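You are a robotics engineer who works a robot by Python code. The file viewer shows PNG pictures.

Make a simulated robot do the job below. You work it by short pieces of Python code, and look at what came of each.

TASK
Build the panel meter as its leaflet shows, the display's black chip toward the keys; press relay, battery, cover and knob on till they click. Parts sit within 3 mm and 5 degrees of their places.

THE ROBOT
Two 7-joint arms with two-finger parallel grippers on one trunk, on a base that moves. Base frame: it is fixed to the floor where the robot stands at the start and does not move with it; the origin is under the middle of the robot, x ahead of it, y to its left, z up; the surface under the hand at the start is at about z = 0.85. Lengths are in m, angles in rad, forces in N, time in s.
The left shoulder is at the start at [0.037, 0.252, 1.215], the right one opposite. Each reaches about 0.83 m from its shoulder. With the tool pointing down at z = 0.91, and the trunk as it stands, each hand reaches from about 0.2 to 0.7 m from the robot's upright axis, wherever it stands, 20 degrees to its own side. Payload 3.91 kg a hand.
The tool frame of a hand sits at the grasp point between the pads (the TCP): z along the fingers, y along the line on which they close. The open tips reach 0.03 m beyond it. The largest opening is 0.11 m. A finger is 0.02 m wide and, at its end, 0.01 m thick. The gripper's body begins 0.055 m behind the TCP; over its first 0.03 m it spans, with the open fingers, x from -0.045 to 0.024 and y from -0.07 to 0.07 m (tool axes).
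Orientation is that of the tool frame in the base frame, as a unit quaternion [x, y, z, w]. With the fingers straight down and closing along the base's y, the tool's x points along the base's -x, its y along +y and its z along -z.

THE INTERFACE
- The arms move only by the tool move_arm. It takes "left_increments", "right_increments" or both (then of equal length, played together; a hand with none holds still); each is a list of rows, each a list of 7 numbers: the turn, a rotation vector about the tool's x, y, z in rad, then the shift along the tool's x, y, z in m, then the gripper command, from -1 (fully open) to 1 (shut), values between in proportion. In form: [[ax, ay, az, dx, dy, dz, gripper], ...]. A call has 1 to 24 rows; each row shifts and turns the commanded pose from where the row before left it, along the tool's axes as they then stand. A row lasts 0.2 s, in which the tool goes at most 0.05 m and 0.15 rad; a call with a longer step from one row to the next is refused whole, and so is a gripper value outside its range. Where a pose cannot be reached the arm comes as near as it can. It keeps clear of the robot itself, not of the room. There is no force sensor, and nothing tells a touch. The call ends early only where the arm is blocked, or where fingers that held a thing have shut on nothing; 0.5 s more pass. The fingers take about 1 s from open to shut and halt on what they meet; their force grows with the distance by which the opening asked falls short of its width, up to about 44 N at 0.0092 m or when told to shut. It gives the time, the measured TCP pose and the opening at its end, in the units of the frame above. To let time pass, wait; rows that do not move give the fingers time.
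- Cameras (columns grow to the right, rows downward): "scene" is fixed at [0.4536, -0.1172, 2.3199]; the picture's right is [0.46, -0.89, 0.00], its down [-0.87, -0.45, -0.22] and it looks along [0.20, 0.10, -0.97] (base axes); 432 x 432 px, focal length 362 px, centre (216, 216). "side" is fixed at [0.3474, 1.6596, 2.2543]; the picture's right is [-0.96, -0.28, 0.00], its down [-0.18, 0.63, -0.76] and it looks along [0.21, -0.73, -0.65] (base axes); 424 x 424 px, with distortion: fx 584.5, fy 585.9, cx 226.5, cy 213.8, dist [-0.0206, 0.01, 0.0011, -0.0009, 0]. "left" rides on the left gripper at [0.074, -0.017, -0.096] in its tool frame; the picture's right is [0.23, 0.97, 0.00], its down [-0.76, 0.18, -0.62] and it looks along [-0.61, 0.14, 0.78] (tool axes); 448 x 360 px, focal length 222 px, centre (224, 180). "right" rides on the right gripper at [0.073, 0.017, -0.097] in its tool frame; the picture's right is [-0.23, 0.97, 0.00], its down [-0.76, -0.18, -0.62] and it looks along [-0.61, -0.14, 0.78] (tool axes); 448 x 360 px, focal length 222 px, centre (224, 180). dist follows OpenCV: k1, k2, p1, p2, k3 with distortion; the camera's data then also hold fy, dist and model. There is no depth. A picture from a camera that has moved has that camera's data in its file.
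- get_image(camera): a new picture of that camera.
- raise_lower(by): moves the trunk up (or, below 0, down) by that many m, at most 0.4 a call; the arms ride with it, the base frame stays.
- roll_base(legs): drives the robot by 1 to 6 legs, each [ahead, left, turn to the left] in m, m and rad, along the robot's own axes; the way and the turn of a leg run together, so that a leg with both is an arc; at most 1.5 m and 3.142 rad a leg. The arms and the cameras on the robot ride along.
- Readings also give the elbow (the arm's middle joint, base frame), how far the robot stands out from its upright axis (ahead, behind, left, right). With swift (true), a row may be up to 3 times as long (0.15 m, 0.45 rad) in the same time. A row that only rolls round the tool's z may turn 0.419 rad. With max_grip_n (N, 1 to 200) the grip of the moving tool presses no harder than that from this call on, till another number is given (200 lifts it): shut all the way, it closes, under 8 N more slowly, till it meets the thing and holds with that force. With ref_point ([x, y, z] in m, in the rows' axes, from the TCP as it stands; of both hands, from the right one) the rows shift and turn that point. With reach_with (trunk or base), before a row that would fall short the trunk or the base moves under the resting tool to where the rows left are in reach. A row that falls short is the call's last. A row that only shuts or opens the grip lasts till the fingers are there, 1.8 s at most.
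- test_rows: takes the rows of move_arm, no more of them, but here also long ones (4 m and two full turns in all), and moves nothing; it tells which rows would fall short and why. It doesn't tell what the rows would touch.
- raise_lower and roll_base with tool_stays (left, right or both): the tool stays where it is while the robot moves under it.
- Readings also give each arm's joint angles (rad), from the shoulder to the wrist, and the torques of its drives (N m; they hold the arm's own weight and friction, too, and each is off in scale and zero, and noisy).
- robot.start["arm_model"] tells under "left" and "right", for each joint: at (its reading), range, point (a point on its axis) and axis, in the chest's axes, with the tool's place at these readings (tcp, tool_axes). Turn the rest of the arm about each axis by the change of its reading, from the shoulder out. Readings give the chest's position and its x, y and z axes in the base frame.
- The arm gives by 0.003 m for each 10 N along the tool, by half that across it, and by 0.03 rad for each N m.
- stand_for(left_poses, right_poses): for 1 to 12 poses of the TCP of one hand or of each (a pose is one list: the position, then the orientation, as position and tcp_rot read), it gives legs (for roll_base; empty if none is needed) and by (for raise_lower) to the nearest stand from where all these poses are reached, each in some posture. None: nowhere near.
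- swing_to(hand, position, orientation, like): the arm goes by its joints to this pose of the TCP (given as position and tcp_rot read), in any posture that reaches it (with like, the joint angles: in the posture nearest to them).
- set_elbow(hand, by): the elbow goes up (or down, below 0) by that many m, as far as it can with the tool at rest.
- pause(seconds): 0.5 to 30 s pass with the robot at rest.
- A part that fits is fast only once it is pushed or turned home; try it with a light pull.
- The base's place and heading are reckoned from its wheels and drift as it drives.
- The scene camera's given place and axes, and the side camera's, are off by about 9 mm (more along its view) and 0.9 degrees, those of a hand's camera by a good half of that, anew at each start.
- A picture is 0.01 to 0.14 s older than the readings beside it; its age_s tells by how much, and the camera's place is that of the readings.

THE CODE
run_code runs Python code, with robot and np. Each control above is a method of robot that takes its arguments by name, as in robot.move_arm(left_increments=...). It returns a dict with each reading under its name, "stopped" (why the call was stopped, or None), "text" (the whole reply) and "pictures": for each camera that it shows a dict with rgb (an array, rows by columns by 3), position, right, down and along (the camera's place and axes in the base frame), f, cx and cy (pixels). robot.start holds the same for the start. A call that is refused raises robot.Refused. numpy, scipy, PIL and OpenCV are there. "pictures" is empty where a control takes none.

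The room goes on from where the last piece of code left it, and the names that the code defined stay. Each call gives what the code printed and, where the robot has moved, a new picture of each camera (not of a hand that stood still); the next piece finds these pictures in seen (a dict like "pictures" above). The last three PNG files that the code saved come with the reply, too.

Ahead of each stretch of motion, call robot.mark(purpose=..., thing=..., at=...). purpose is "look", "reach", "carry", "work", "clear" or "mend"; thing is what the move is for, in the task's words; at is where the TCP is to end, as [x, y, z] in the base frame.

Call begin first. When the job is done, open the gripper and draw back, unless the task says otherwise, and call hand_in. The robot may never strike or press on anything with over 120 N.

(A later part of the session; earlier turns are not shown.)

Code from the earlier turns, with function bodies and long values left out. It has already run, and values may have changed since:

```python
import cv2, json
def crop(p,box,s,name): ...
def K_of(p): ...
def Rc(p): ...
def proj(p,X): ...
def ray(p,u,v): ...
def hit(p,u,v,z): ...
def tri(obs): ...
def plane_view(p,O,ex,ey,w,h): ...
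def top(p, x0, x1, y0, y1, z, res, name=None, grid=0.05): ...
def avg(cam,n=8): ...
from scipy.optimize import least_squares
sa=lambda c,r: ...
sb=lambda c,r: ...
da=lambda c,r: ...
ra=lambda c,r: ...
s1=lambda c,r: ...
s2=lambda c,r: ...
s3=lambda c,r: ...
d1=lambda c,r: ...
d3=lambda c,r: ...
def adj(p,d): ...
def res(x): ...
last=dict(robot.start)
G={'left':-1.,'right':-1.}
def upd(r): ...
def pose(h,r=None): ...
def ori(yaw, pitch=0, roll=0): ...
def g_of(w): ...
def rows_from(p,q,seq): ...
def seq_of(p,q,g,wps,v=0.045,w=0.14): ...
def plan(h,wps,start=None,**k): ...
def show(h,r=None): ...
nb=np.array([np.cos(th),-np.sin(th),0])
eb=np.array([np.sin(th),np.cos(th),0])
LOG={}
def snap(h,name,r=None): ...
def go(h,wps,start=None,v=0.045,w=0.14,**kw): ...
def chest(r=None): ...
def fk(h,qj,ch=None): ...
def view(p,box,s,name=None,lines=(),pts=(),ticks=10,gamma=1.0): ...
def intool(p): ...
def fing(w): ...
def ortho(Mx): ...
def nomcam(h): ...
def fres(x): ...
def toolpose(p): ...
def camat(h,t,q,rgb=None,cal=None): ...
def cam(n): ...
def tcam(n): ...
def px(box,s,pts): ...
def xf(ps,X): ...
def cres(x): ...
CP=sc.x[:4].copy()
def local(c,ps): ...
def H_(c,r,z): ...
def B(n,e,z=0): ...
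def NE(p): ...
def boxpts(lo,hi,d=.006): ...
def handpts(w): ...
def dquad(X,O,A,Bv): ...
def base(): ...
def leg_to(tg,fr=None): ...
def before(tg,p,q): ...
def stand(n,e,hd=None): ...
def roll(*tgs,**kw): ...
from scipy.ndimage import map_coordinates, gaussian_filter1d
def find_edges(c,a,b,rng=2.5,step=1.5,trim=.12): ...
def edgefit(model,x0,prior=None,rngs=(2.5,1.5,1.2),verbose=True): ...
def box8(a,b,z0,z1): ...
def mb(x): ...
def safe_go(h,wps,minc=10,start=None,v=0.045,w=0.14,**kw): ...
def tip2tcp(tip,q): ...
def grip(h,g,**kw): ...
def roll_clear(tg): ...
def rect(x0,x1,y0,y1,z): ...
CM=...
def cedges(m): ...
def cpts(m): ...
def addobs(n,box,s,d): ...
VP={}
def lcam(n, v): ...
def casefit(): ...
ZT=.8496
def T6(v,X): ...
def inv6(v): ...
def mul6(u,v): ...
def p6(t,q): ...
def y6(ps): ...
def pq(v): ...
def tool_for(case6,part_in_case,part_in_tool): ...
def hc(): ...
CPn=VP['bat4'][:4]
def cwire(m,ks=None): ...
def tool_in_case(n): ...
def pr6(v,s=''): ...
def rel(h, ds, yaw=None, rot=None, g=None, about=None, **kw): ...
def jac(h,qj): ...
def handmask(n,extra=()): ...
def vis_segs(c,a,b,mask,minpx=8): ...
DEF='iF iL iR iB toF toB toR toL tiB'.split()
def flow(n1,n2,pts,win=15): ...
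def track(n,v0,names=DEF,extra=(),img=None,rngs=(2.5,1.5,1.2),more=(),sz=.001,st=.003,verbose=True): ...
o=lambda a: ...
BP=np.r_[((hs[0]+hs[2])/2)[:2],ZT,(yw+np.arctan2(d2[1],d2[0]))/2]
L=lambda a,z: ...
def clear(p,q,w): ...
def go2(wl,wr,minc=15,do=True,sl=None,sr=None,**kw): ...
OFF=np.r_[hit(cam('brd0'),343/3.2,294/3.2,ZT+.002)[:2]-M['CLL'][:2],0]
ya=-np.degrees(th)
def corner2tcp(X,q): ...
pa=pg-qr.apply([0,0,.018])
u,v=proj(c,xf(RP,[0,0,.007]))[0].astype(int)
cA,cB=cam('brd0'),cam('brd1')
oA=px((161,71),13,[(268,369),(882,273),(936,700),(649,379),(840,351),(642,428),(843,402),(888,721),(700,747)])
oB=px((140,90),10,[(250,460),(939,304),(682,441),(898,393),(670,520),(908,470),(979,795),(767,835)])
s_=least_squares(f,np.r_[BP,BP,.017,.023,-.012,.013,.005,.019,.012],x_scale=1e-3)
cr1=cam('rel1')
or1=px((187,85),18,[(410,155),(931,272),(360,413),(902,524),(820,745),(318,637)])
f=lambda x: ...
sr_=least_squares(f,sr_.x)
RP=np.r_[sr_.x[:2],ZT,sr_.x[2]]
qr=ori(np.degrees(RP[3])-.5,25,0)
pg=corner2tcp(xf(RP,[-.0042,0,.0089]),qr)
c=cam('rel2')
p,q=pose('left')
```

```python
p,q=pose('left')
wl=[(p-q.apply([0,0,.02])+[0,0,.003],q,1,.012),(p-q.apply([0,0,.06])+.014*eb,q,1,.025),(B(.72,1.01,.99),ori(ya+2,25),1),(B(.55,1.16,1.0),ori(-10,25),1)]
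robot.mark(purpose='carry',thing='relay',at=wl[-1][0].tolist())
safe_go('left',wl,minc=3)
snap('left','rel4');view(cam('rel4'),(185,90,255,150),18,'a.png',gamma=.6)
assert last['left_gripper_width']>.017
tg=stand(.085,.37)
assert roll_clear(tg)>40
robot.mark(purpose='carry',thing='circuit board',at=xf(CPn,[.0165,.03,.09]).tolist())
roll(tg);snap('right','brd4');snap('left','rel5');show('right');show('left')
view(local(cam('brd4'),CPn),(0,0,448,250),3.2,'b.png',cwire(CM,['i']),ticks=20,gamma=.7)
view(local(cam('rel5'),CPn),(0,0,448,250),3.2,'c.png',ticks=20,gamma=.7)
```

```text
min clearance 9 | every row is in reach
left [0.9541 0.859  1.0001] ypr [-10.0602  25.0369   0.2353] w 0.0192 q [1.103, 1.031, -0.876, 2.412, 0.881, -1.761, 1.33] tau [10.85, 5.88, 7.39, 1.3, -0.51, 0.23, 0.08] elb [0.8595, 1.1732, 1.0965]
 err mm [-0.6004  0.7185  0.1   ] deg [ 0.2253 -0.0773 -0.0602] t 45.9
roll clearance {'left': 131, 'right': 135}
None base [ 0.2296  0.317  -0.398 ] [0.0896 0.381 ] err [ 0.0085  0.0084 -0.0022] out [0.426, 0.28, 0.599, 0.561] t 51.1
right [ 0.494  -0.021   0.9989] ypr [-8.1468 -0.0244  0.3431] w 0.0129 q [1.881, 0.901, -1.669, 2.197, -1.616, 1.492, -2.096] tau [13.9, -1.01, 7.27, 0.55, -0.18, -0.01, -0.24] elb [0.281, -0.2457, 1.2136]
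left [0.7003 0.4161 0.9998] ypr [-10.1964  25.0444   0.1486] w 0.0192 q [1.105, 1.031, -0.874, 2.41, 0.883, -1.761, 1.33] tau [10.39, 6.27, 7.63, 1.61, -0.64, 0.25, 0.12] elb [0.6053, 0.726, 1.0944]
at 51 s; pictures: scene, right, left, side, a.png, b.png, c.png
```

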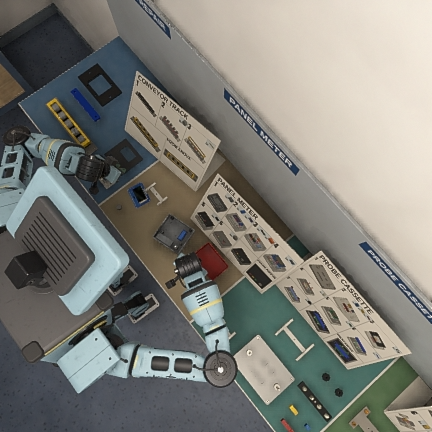

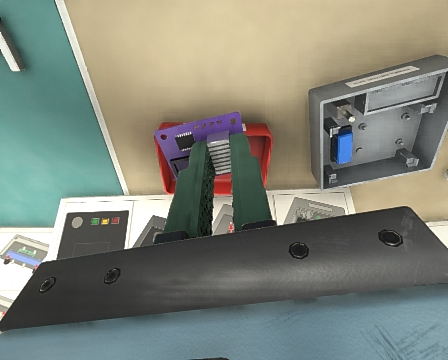

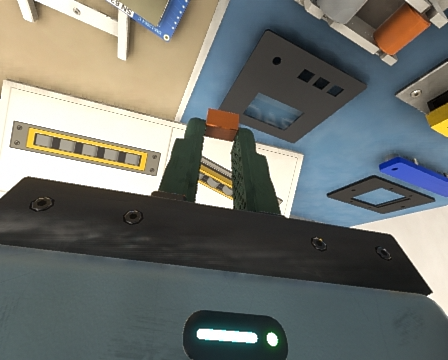

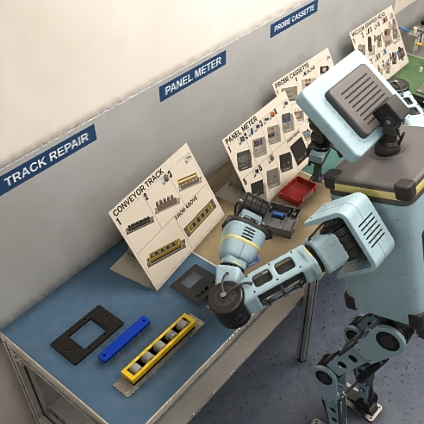

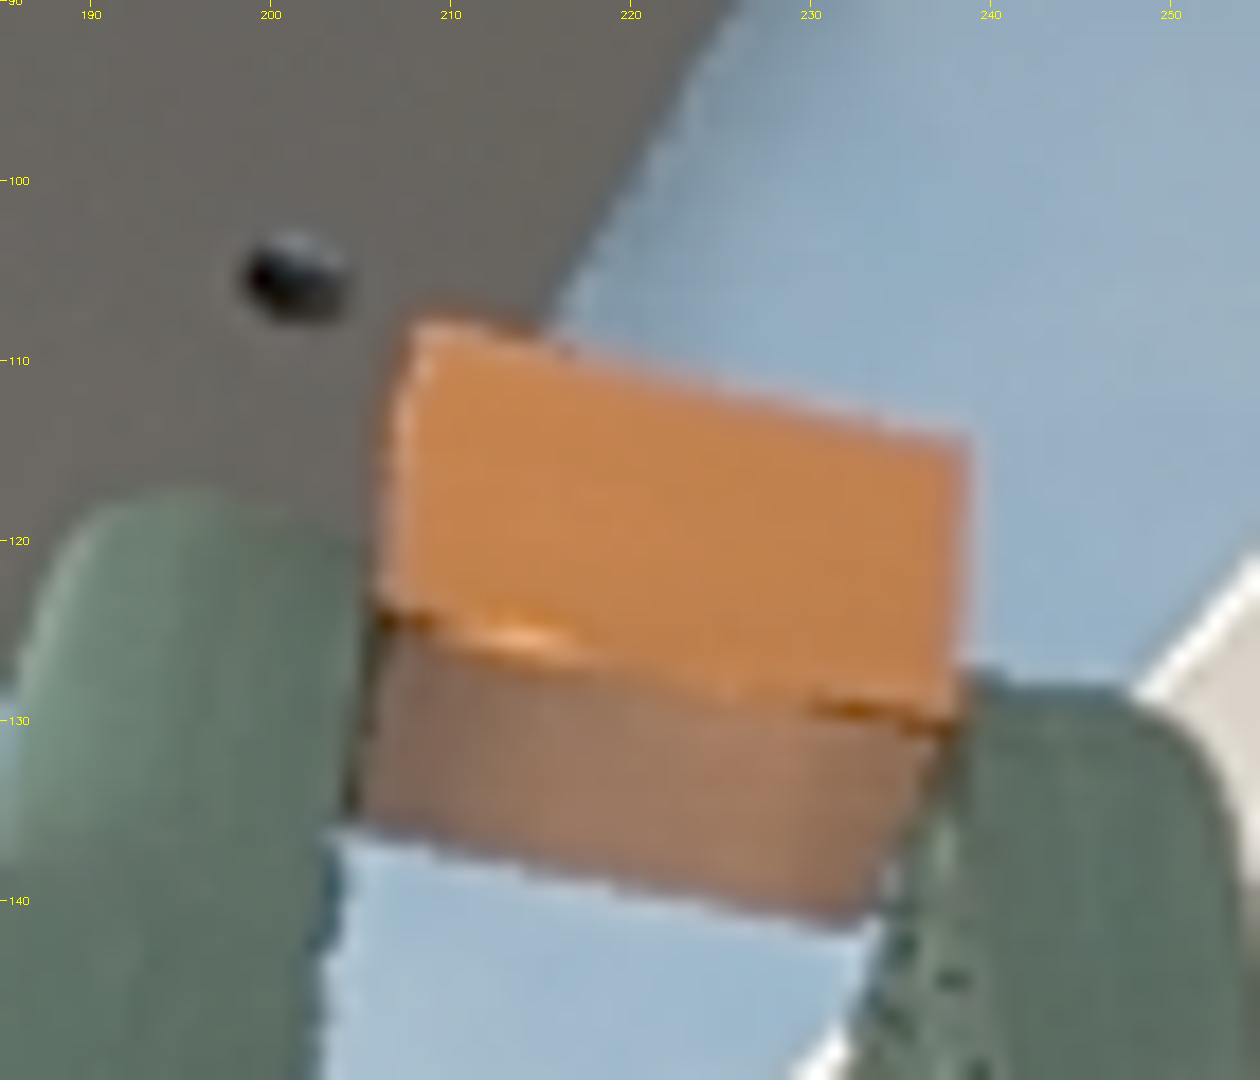

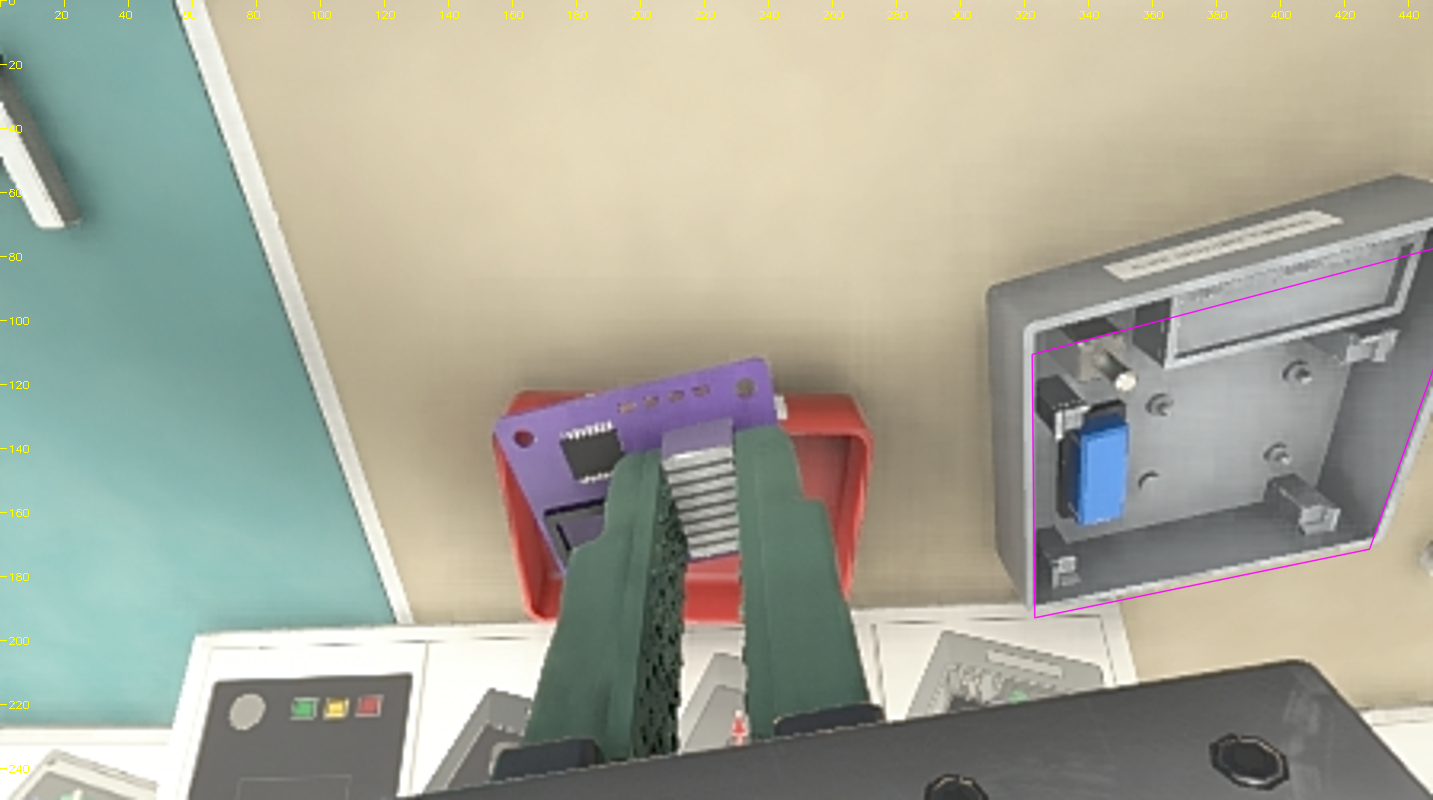

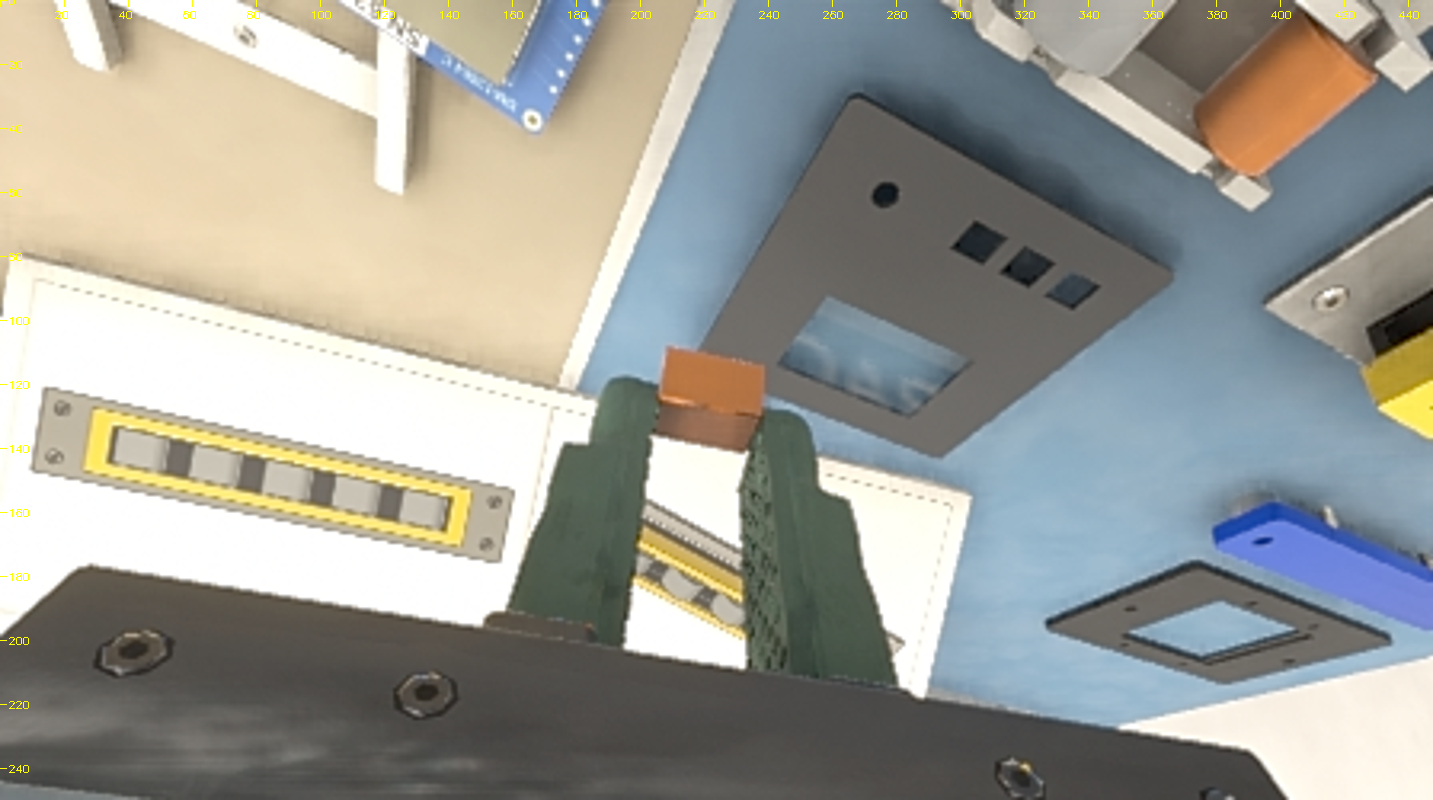

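```python
def quickcase(n,d,box=(0,0),s=3.2,v0=None):
    c=cam(n);Pt=cpts(CM);f=lambda x:(proj(c,xf([x[0],x[1],ZT,x[2]],[Pt[k] for k in d]))-px(box,s,list(d.values()))).ravel()
    x=least_squares(f,[CPn[0],CPn[1],CPn[3]]).x;return np.array([x[0],x[1],ZT,x[2],0,0])
v=quickcase('brd4',dict(iF0=(1033,331),iB0=(1374,533),iR0=(1035,604)))
track('brd4',v)
view(lcam('brd4',VP['brd4']),(305,50,448,195),8,'a.png',gamma=.8,pts=[cpts(CM)[k] for k in('sFR','sFL','sBL','sBR','shaft')])
tc=tcam('brd4');T2=p6(*toolpose(LOG['brd2']))
X=np.array([[-.0167,-.0229,.0008],[-.0167,.0229,.0008],[-.0119,.0048,.0016],[-.0119,.0193,.0016],[-.0119,.0048,.0122],[-.0119,.0193,.0122],[.0126,.0048,.0122]])
o2=px((140,90),10,[(235,468),(931,311),(672,450),(886,402),(661,531),(896,483),(757,849)])
f=lambda x:np.r_[(proj(tc,T6(mul6(inv6(T2),x),X))-o2).ravel()/.3,(x[2]-ZT)/.0005,x[3]/.008,x[4]/.008]
s_=least_squares(f,y6(BP),x_scale=1e-3);print(s_.x,s_.fun.round(1));BDT=mul6(inv6(T2),s_.x);pr6(BDT)
BW=[rect(-.022,.022,-.0279,.0279,.0016),rect(-.0119,.0126,.0048,.0193,.0122),rect(.0023,.016,-.0233,-.0026,.0045)];BH=np.array([[-.0167,-.0229,.0008],[-.0167,.0229,.0008],[.0167,.0229,.0008]])
view(tc,(140,100,270,190),10,'b.png',[T6(BDT,w) for w in BW],T6(BDT,BH),gamma=.8)
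```

```text
edge res [(25, -0.06, 0.18), (20, 0.19, 0.08), (25, 0.09, 0.13), (25, -0.26, 0.14), (25, -0.41, 0.13), (25, 0.11, 0.09), (11, 0.08, 0.13), (11, -0.01, 0.08), (25, -0.48, 0.07)]
brd4 case [0.5837 0.1229 0.8528] [-6.7   0.6   0.55]
[ 0.9586  0.6123  0.8497 -0.0028  0.0011 -0.3364] [ 0.1 -0.3 -0.1  1.1 -1.2 -0.   1.4  0.1 -0.5  0.  -0.3 -0.5  0.8 -0.4  0.1 -0.3  0.1]
 mm [ -1.07 -12.33  36.37] deg [ -0.75 180.     0.38]
at 51 s; pictures: a.png, b.png
```

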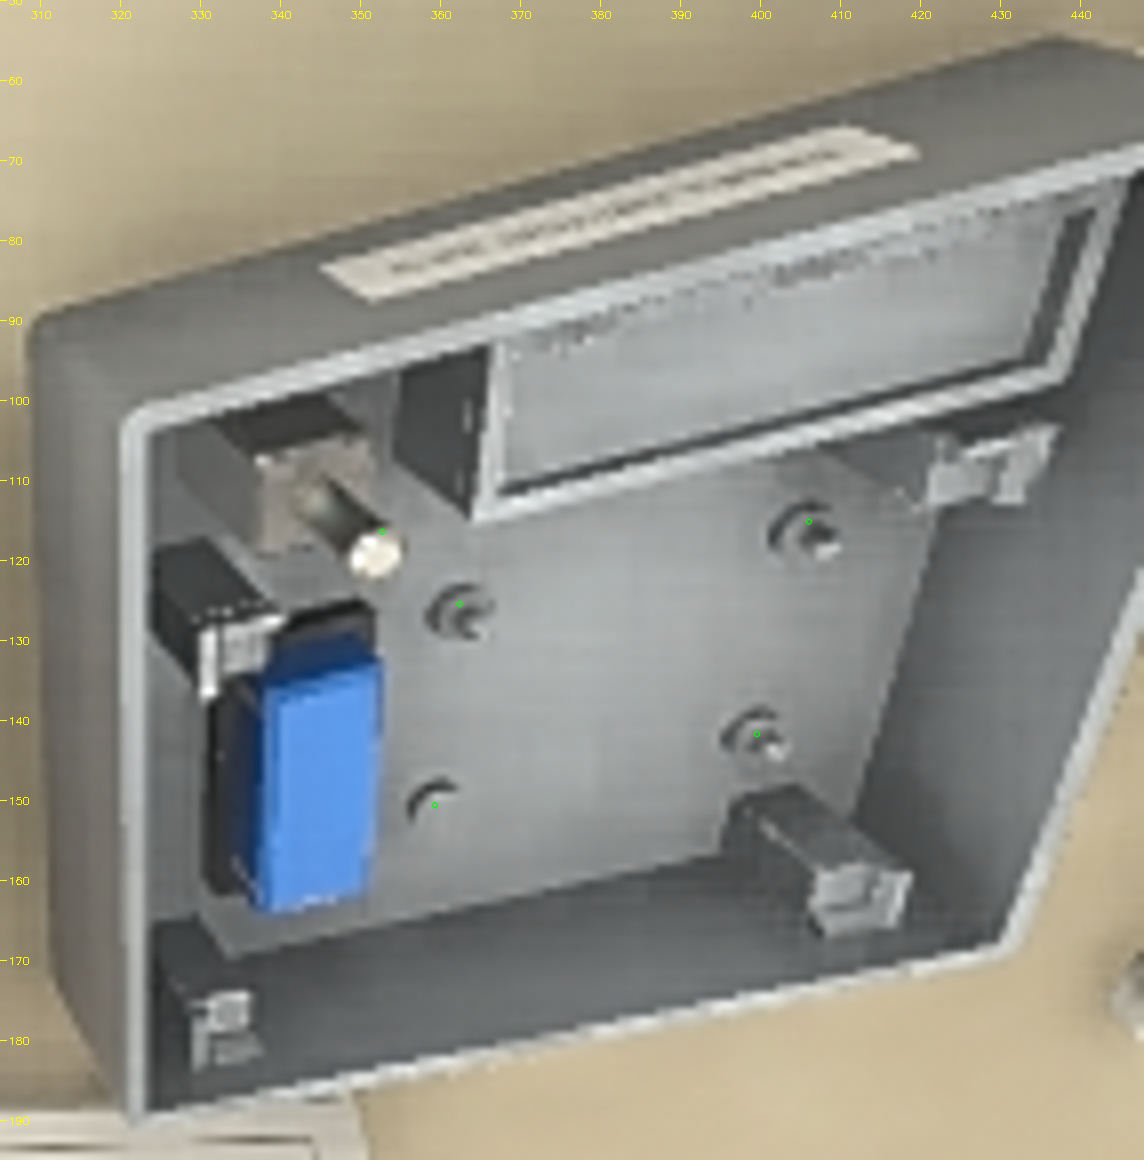

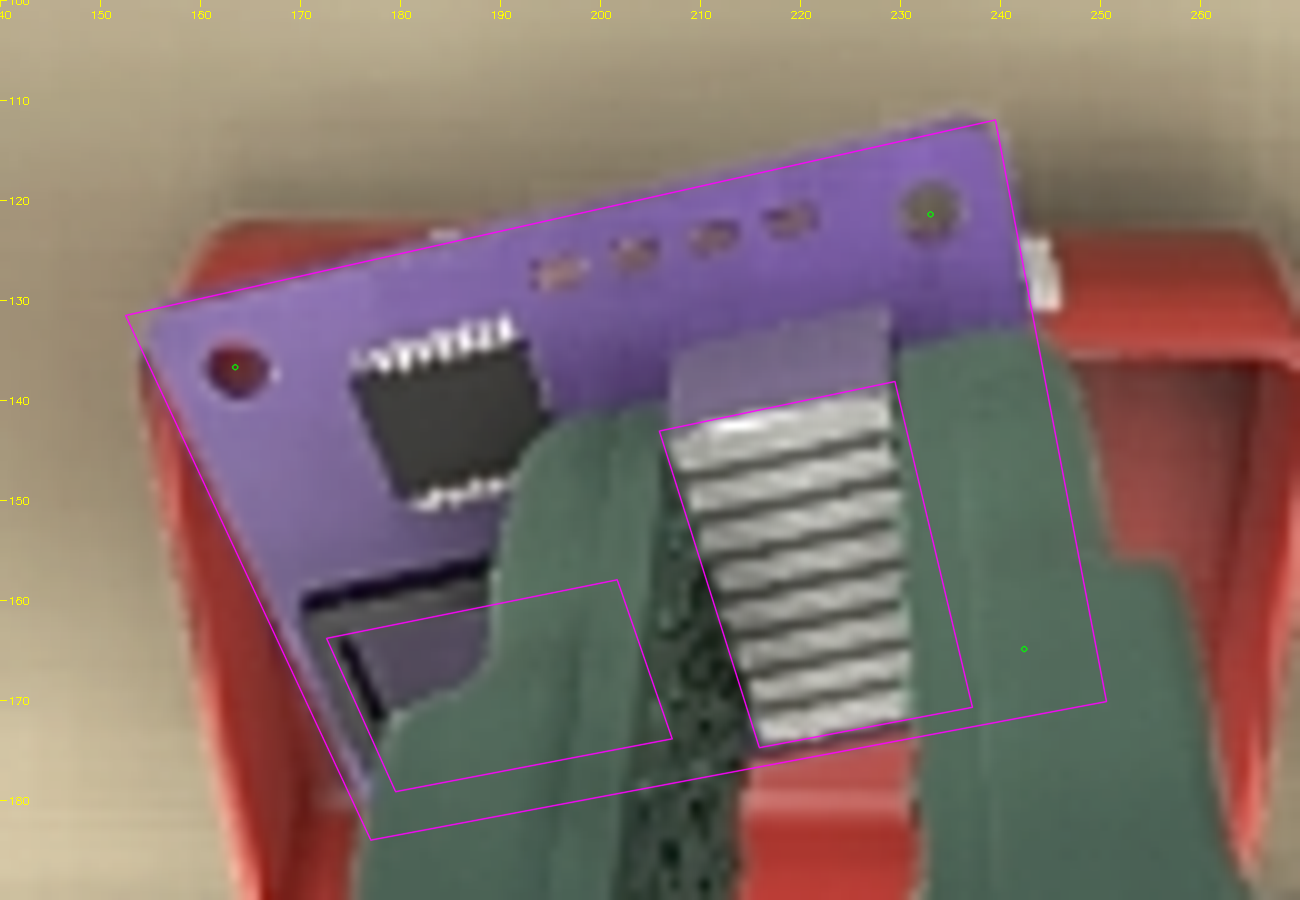

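```python
addobs('brd4',(305,50),8,dict(iF0=(149,432),iR0=(148,1113),iB0=(1000,941),sFR=(464,614),sFL=(806,531),sBL=(757,736),sBR=(436,806),shaft=(378,556),toR0=(471,523),toB0=(1066,382),tiR0=(497,499),tiB0=(1046,365),gF0=(24,313)))
VP['brd4']=v;casefit()
CPn=VP['brd4'][:4].copy();CPn[2]=ZT;OFF=np.r_[CPn[:2]-CP[:2],0]
def scen(): return np.array([(CM['sx0']+CM['sx1'])/2,(CM['sy0']+CM['sy1'])/2])
p,q=tool_for(y6(CPn),np.r_[scen(),.036,0,0,0],BDT);print(p,scen())
robot.mark(purpose='carry',thing='circuit board',at=p.tolist())
safe_go('right',[(p+[0,-.02,.04],q,1),(p+[0,0,.015],q,1,.03),(p,q,1,.015)],start=toolpose(LOG['brd4']),minc=30)
snap('right','brd5');exb=[T6(BDT,box8(.023,.029,0,.003))]
track('brd5',CPn,extra=exb,rngs=(4,2,1.2),img='a.png');pr6(mul6(tool_in_case('brd5'),BDT))
view(lcam('brd5',VP['brd5']),(120,60,290,190),8,'b.png',gamma=.7,pts=[cpts(CM)[k] for k in('sFR','sFL','sBL','sBR','shaft')])
```

```text
case0 [ 0.5996  0.1221  0.8495 -0.106   0.0025  0.0002] -6.07 rms 0.23 []
bat4 [ 0.5966  0.1213  0.85   -0.0991 -0.0008 -0.0014] -5.68 rms 0.24 []
bat5 [ 0.5966  0.1218  0.8486 -0.097   0.0018  0.0007] -5.56 rms 0.25 []
brd4 [ 0.5901  0.1217  0.8497 -0.106  -0.0019 -0.0017] -6.07 rms 0.17 []
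{'a': np.float64(54.9), 'b': np.float64(59.1), 't': np.float64(3.1), 'H': np.float64(37.6), 'f': np.float64(3.3), 'hx0': np.float64(-6.1), 'hx1': np.float64(39.5), 'hy0': np.float64(-39.4), 'hy1': np.float64(-18.0), 'hw': np.float64(2.6), 'hz': np.float64(7.9), 'tx0': np.float64(-50.3), 'tx1': np.float64(-26.5), 'ty0': np.float64(-15.7), 'ty1': np.float64(51.7), 'tw': np.float64(2.7), 'tz': np.float64(27.3), 'tf': np.float64(24.2), 'sx0': np.float64(-0.7), 'sx1': np.float64(33.1), 'sy0': np.float64(-4.8), 'sy1': np.float64(40.8), 'sz': np.float64(6.7), 'kx': np.float64(-38.2), 'ky': np.float64(-37.6), 'kz': np.float64(49.4)}
[0.6082 0.1502 0.922 ] [0.0162 0.018 ]
min clearance 88 | every row is in reach
right [0.608  0.1503 0.9227] ypr [-5.6161 -0.0112  0.2289] w 0.0129 q [1.733, 0.251, -1.719, 1.719, -1.73, 1.408, -1.951] tau [17.49, -0.67, 7.77, 1.88, -0.19, -0.11, -0.24] elb [0.4436, -0.1076, 1.1652]
 err mm [-0.2466  0.1299  0.68  ] deg [-0.0139  0.0129 -0.0233] t 53.2
edge res [(25, -0.13, 0.12), (25, -0.34, 0.15), (25, 0.21, 0.07), (8, 0.06, 0.15), (25, -0.02, 0.05), (25, -0.09, 0.1), (21, -0.23, 0.08), (23, 0.28, 0.1), (25, -0.14, 0.08)]
brd5 case [0.5924 0.1234 0.8504] [-5.96 -0.2  -0.06]
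 mm [14.71 15.59 35.98] deg [-0.17 -0.05 -0.19]
at 53 s; pictures: scene, right, side, a.png, b.png
```

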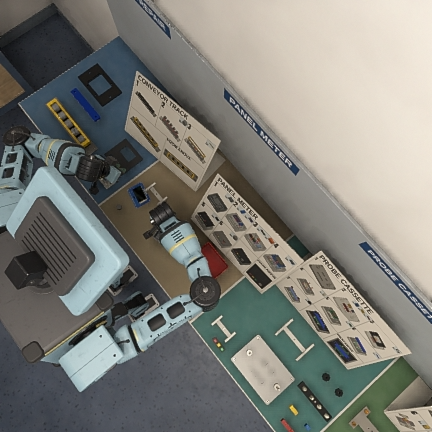

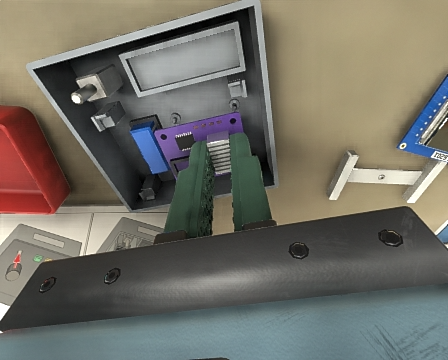

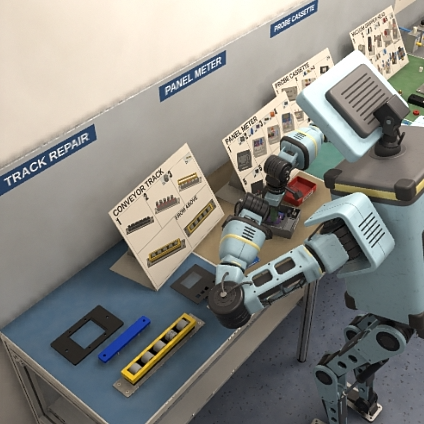

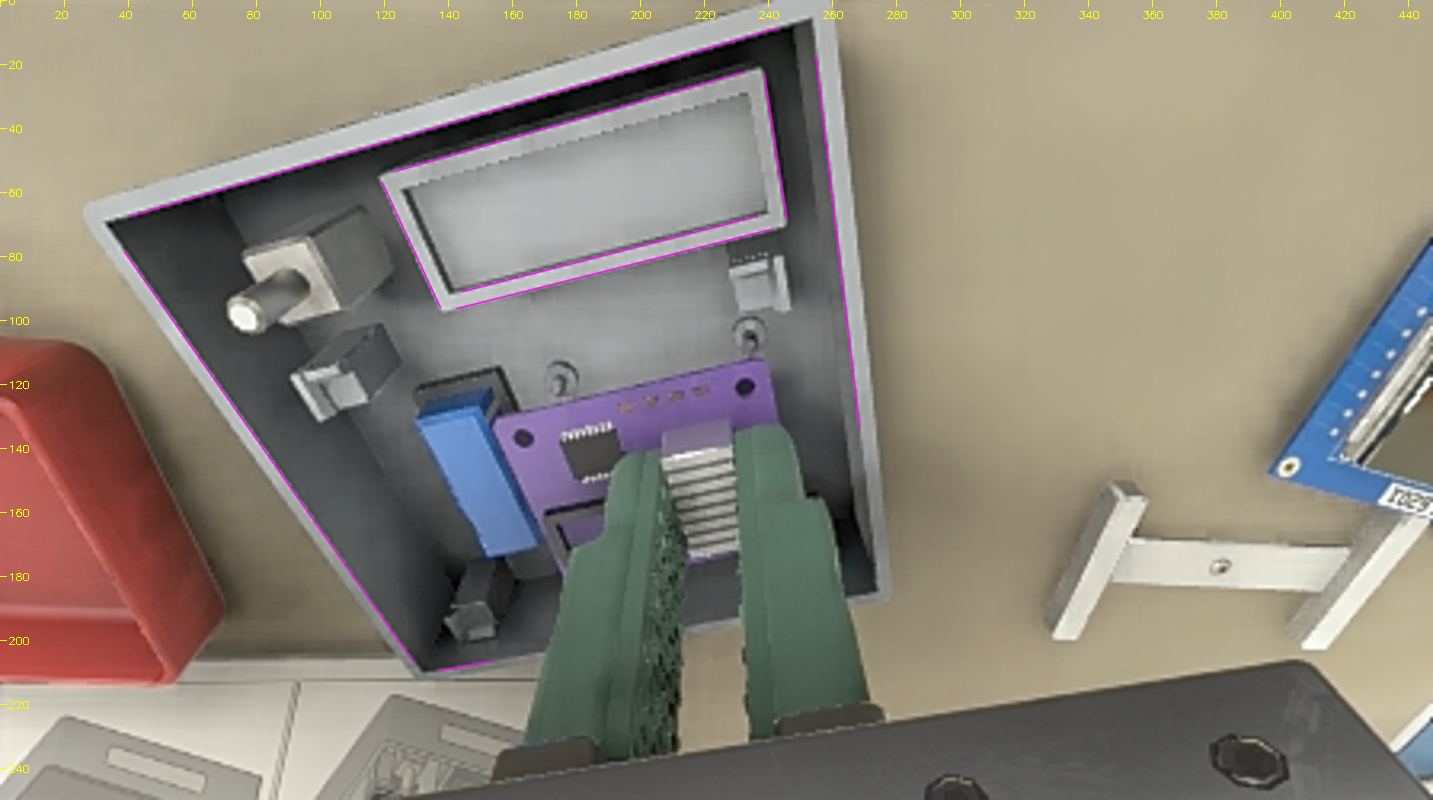

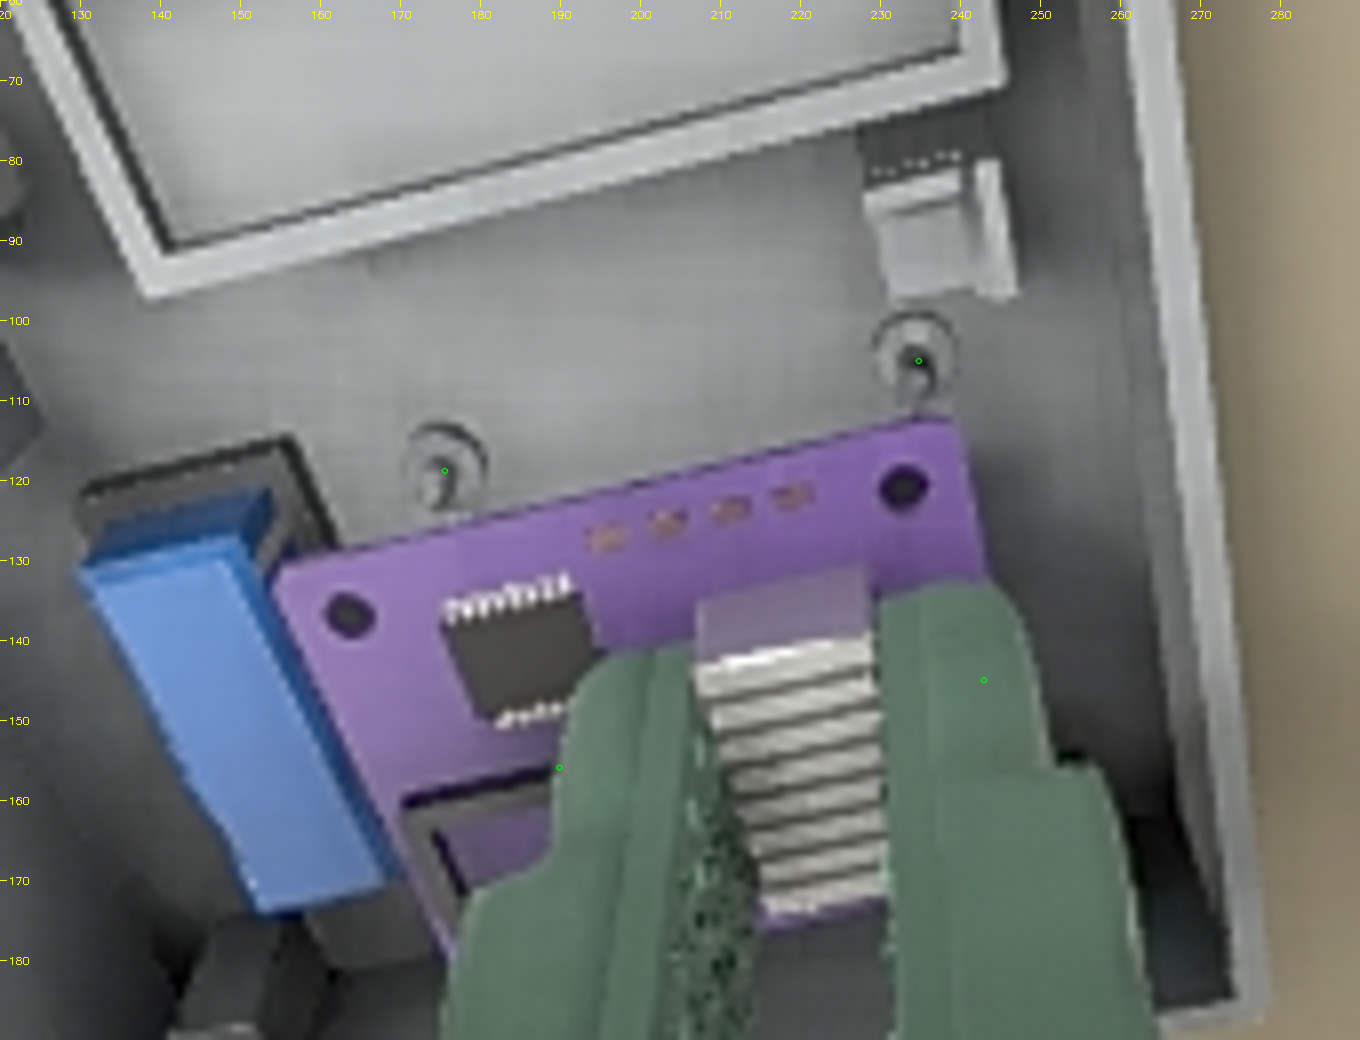

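```python
CPn=VP['brd5'][:4].copy()
rel('right',[(1.3,2.2,-6),(0,0,-9),(0,0,-7)],rot=(.15,0,.15))
snap('right','brd6');track('brd6',CPn,extra=exb);pr6(mul6(tool_in_case('brd6'),BDT))
Pt=cpts(CM)
view(lcam('brd6',VP['brd6']),(140,95,260,160),11,'b.png',gamma=.7,lines=[np.array([Pt[k],np.array(Pt[k])+[0,0,.008]]) for k in('sFR','sFL')])
```

```text
right [0.6114 0.1538 0.8999] ypr [-5.6161 -0.0112  0.2289] w 0.0129 q [1.696, 0.234, -1.744, 1.682, -1.765, 1.377, -1.96] tau [17.21, -0.89, 8.37, 1.38, -0.21, -0.08, -0.24] elb [0.4443, -0.0986, 1.1522]
 stopped None moved mm [  3.0182   3.8341 -22.8   ] asked [  1.3004   2.1215 -22.0004]
edge res [(25, -0.18, 0.11), (25, -0.47, 0.16), (25, 0.24, 0.08), (11, 0.04, 0.15), (25, 0.12, 0.09), (25, -0.06, 0.08), (25, -0.25, 0.09), (25, 0.42, 0.11), (25, -0.05, 0.05)]
brd6 case [0.5934 0.1237 0.8506] [-5.95 -0.35 -0.07]
 mm [16.27 18.51 13.39] deg [-0.34 -0.08 -0.18]
at 54 s; pictures: scene, right, side, b.png
```

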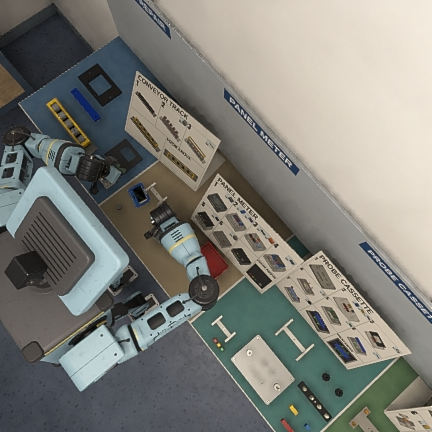

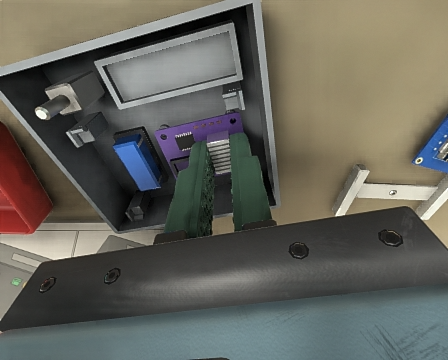

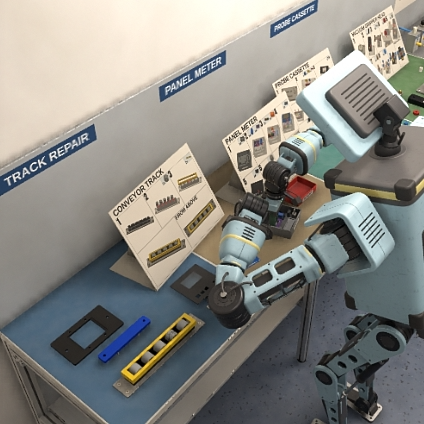

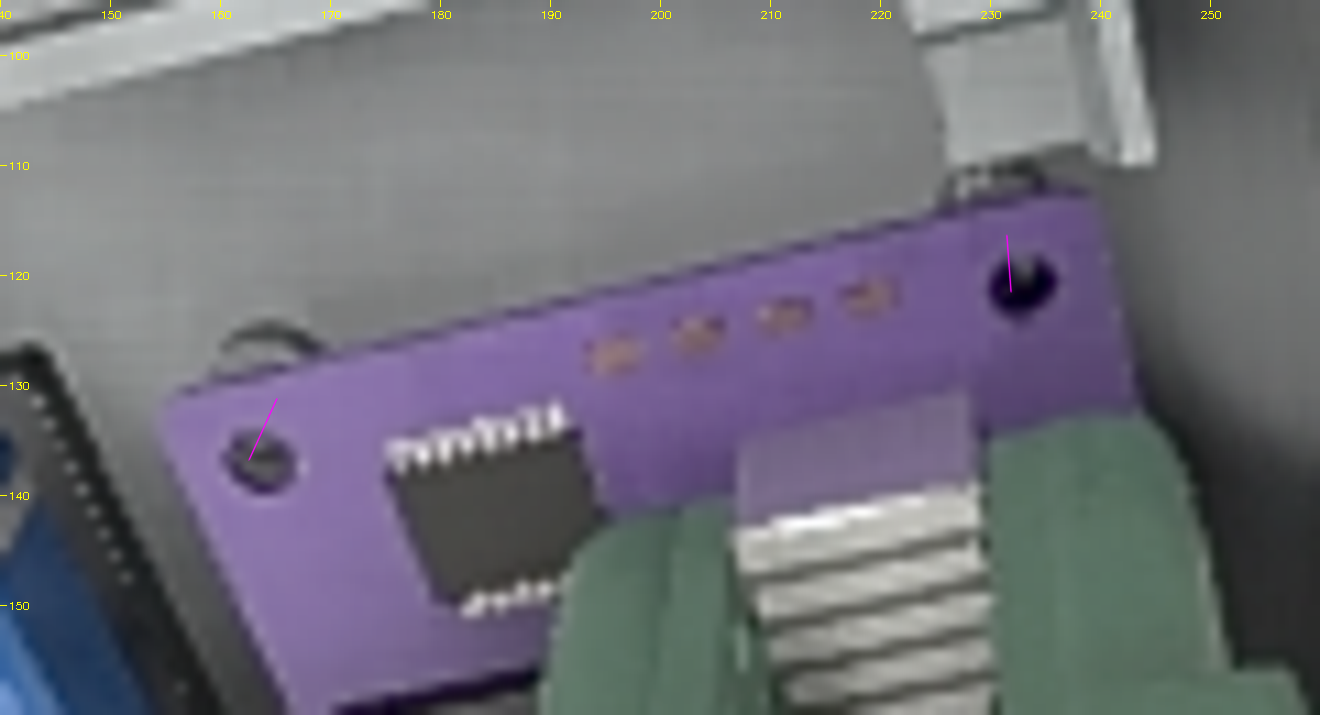

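```python
rel('right',[(-.15,-.45,-.6),(0,0,-2),(0,0,-2.2),(0,0,-2.2)])
snap('right','brd7');track('brd7',CPn,extra=exb);pr6(mul6(tool_in_case('brd7'),BDT))
view(lcam('brd7',VP['brd7']),(140,95,260,190),11,'b.png',gamma=.7)
```

```text
right [0.6108 0.152  0.8921] ypr [-5.6164 -0.1257  0.2232] w 0.0129 q [1.688, 0.236, -1.749, 1.677, -1.773, 1.37, -1.962] tau [16.6, -1.72, 7.26, 2.1, -0.18, -0.1, -0.26] elb [0.4438, -0.0995, 1.1477]
 stopped None moved mm [-0.4099 -1.8526 -7.8   ] asked [-0.15 -0.45 -7.  ]
edge res [(23, -0.13, 0.68), (25, -0.27, 0.31), (25, -0.75, 0.22), (11, 0.75, 0.19), (25, 0.05, 0.36), (25, -0.16, 0.1), (25, 0.7, 0.08), (25, 0.37, 0.2), (25, -0.13, 0.09)]
brd7 case [0.5948 0.1265 0.8477] [-6.55  1.65 -0.9 ]
 mm [16.16 18.54  7.91] deg [ 1.73 -0.58  0.45]
at 55 s; pictures: scene, right, side, b.png
```

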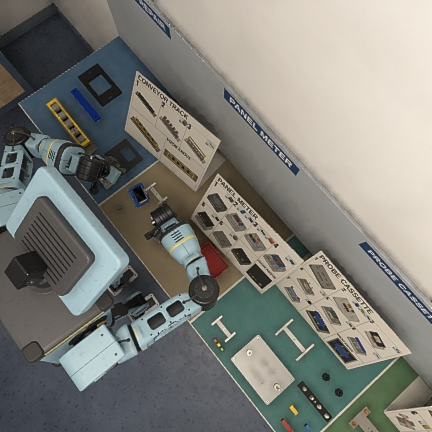

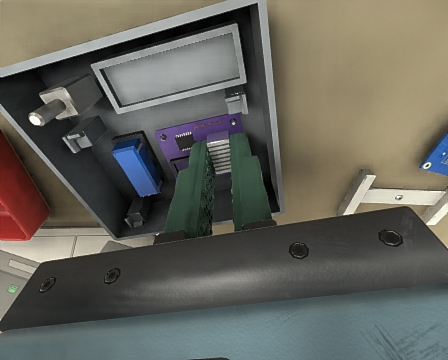

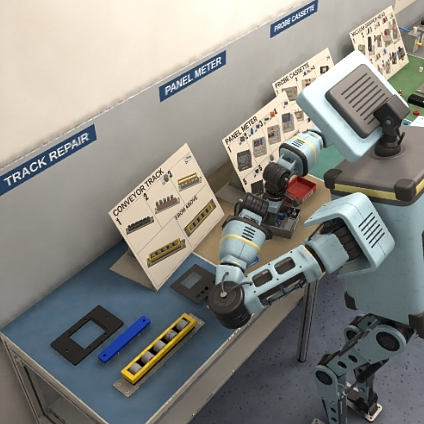

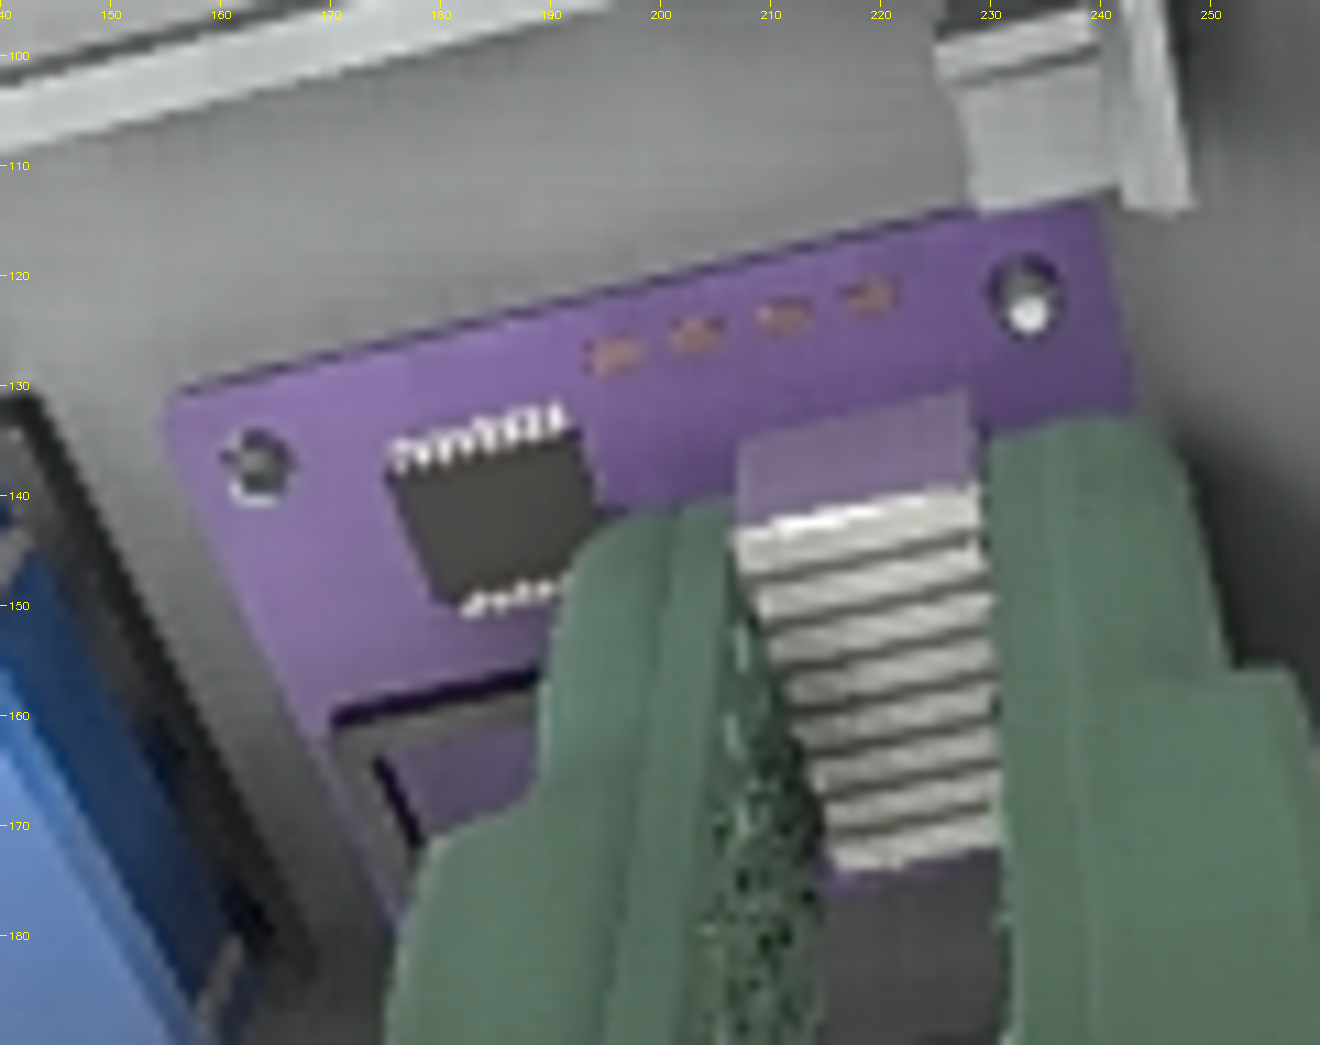

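```python
_track=track
def coarse(n,v0,names,extra,r=.004,more=()):
    v0=np.r_[v0[:4],0,0];E=cedges(CM);mask=handmask(n,extra);c=lcam(n,v0)
    segs=[s for e in [E[k] for k in names]+list(more) for s in vis_segs(c,*e,mask)]
    X=np.vstack([a+np.outer(np.linspace(.1,.9,12),b-a) for a,b in segs])
    g=cv2.GaussianBlur(cv2.cvtColor(LOG[n]['rgb'],cv2.COLOR_RGB2GRAY).astype(np.float32),(0,0),.7);gm=np.sqrt(np.hypot(cv2.Sobel(g,-1,1,0),cv2.Sobel(g,-1,0,1)))
    c=cam(n);best=(-1,None)
    for dx in np.arange(-r,r+1e-6,.0005):
        for dy in np.arange(-r,r+1e-6,.0005):
            for dw in(-.008,0,.008):
                for dz in(-.001,0,.001):
                    v=np.array([v0[0]+dx,v0[1]+dy,ZT+dz,v0[3]+dw]);uv=proj(c,xf(v,X))-.5
                    sc_=map_coordinates(gm,[uv[:,1],uv[:,0]],order=1).sum()
                    if sc_>best[0]: best=(sc_,v)
    return best[1]
def track(n,v0,names=DEF,extra=(),r=.004,more=(),**k):
    return _track(n,coarse(n,v0,names,extra,r,more),names=names,extra=extra,more=more,**k)
track('brd7',CPn,extra=exb);b7=mul6(tool_in_case('brd7'),BDT);pr6(b7)
assert b7[2]<.0075
p,q=pose('right')
robot.mark(purpose='clear',thing='circuit board',at=(p+[0,0,.07]).tolist())
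go('right',[(p,q,g_of(.02),1),(p+[0,0,.03],q,None,.015),(p+[0,0,.07],q)])
snap('right','brd8');track('brd8',CPn);CPn=VP['brd8'][:4].copy();OFF=np.r_[CPn[:2]-CP[:2],0]
b6=np.r_[scen(),CM['sz'],0,0,0]
view(lcam('brd8',VP['brd8']),(90,0,280,180),6.5,'a.png',[T6(b6,w) for w in BW],gamma=.7)
pk=np.array([.309,-.234,.965])+OFF-.01*nb
robot.mark(purpose='reach',thing='keys',at=pk.tolist())
safe_go('right',[(B(.45,.15,.985),ori(-14),g_of(.068)),(pk,ori(-23))],minc=30)
snap('right','key0');c=cam('key0');u,v=proj(c,np.array([.309,-.234,.855])+OFF)[0].astype(int);print(u,v);view(c,(u-55,v-35,u+55,v+35),13,'b.png',gamma=.6)
```

```text
edge res [(25, -0.15, 0.11), (25, -0.47, 0.18), (25, 0.21, 0.04), (9, 0.03, 0.12), (25, 0.19, 0.11), (25, 0.01, 0.09), (25, -0.21, 0.08), (25, 0.44, 0.11), (25, 0.0, 0.08)]
brd7 case [0.5935 0.1227 0.8489] [-5.81 -0.51 -0.12]
 mm [16.01 17.11  7.06] deg [-0.5  -0.03 -0.3 ]
right [0.6101 0.1518 0.9636] ypr [-5.6161 -0.0112  0.2289] w 0.0197 q [1.792, 0.255, -1.665, 1.745, -1.665, 1.47, -1.941] tau [17.99, -1.37, 7.79, 1.2, -0.09, 0.05, -0.19] elb [0.4478, -0.109, 1.1851]
 err mm [-0.7 -0.2  1.5] deg [-0.0056 -0.1144 -0.0002] t 56.7
edge res [(25, -0.08, 0.12), (25, -0.18, 0.16), (25, 0.2, 0.06), (6, 0.01, 0.16), (25, -0.16, 0.11), (25, -0.08, 0.09), (17, -0.17, 0.08), (18, 0.17, 0.11), (25, -0.22, 0.1)]
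brd8 case [0.5929 0.1236 0.8498] [-5.87 -0.08 -0.02]
min clearance 107 | every row is in reach
right [ 0.2942 -0.2282  0.9651] ypr [-22.5979  -0.1797   0.3145] w 0.0679 q [1.843, 1.803, -1.763, 2.241, -1.698, 1.396, -2.695] tau [2.58, -0.29, 7.25, 1.98, -0.25, 0.07, -0.12] elb [-0.0105, -0.216, 1.2114]
 err mm [0.9469 0.0495 0.1   ] deg [0.3596 0.0437 0.4026] t 59.7
223 115
at 60 s; pictures: scene, right, side, a.png, b.png
```

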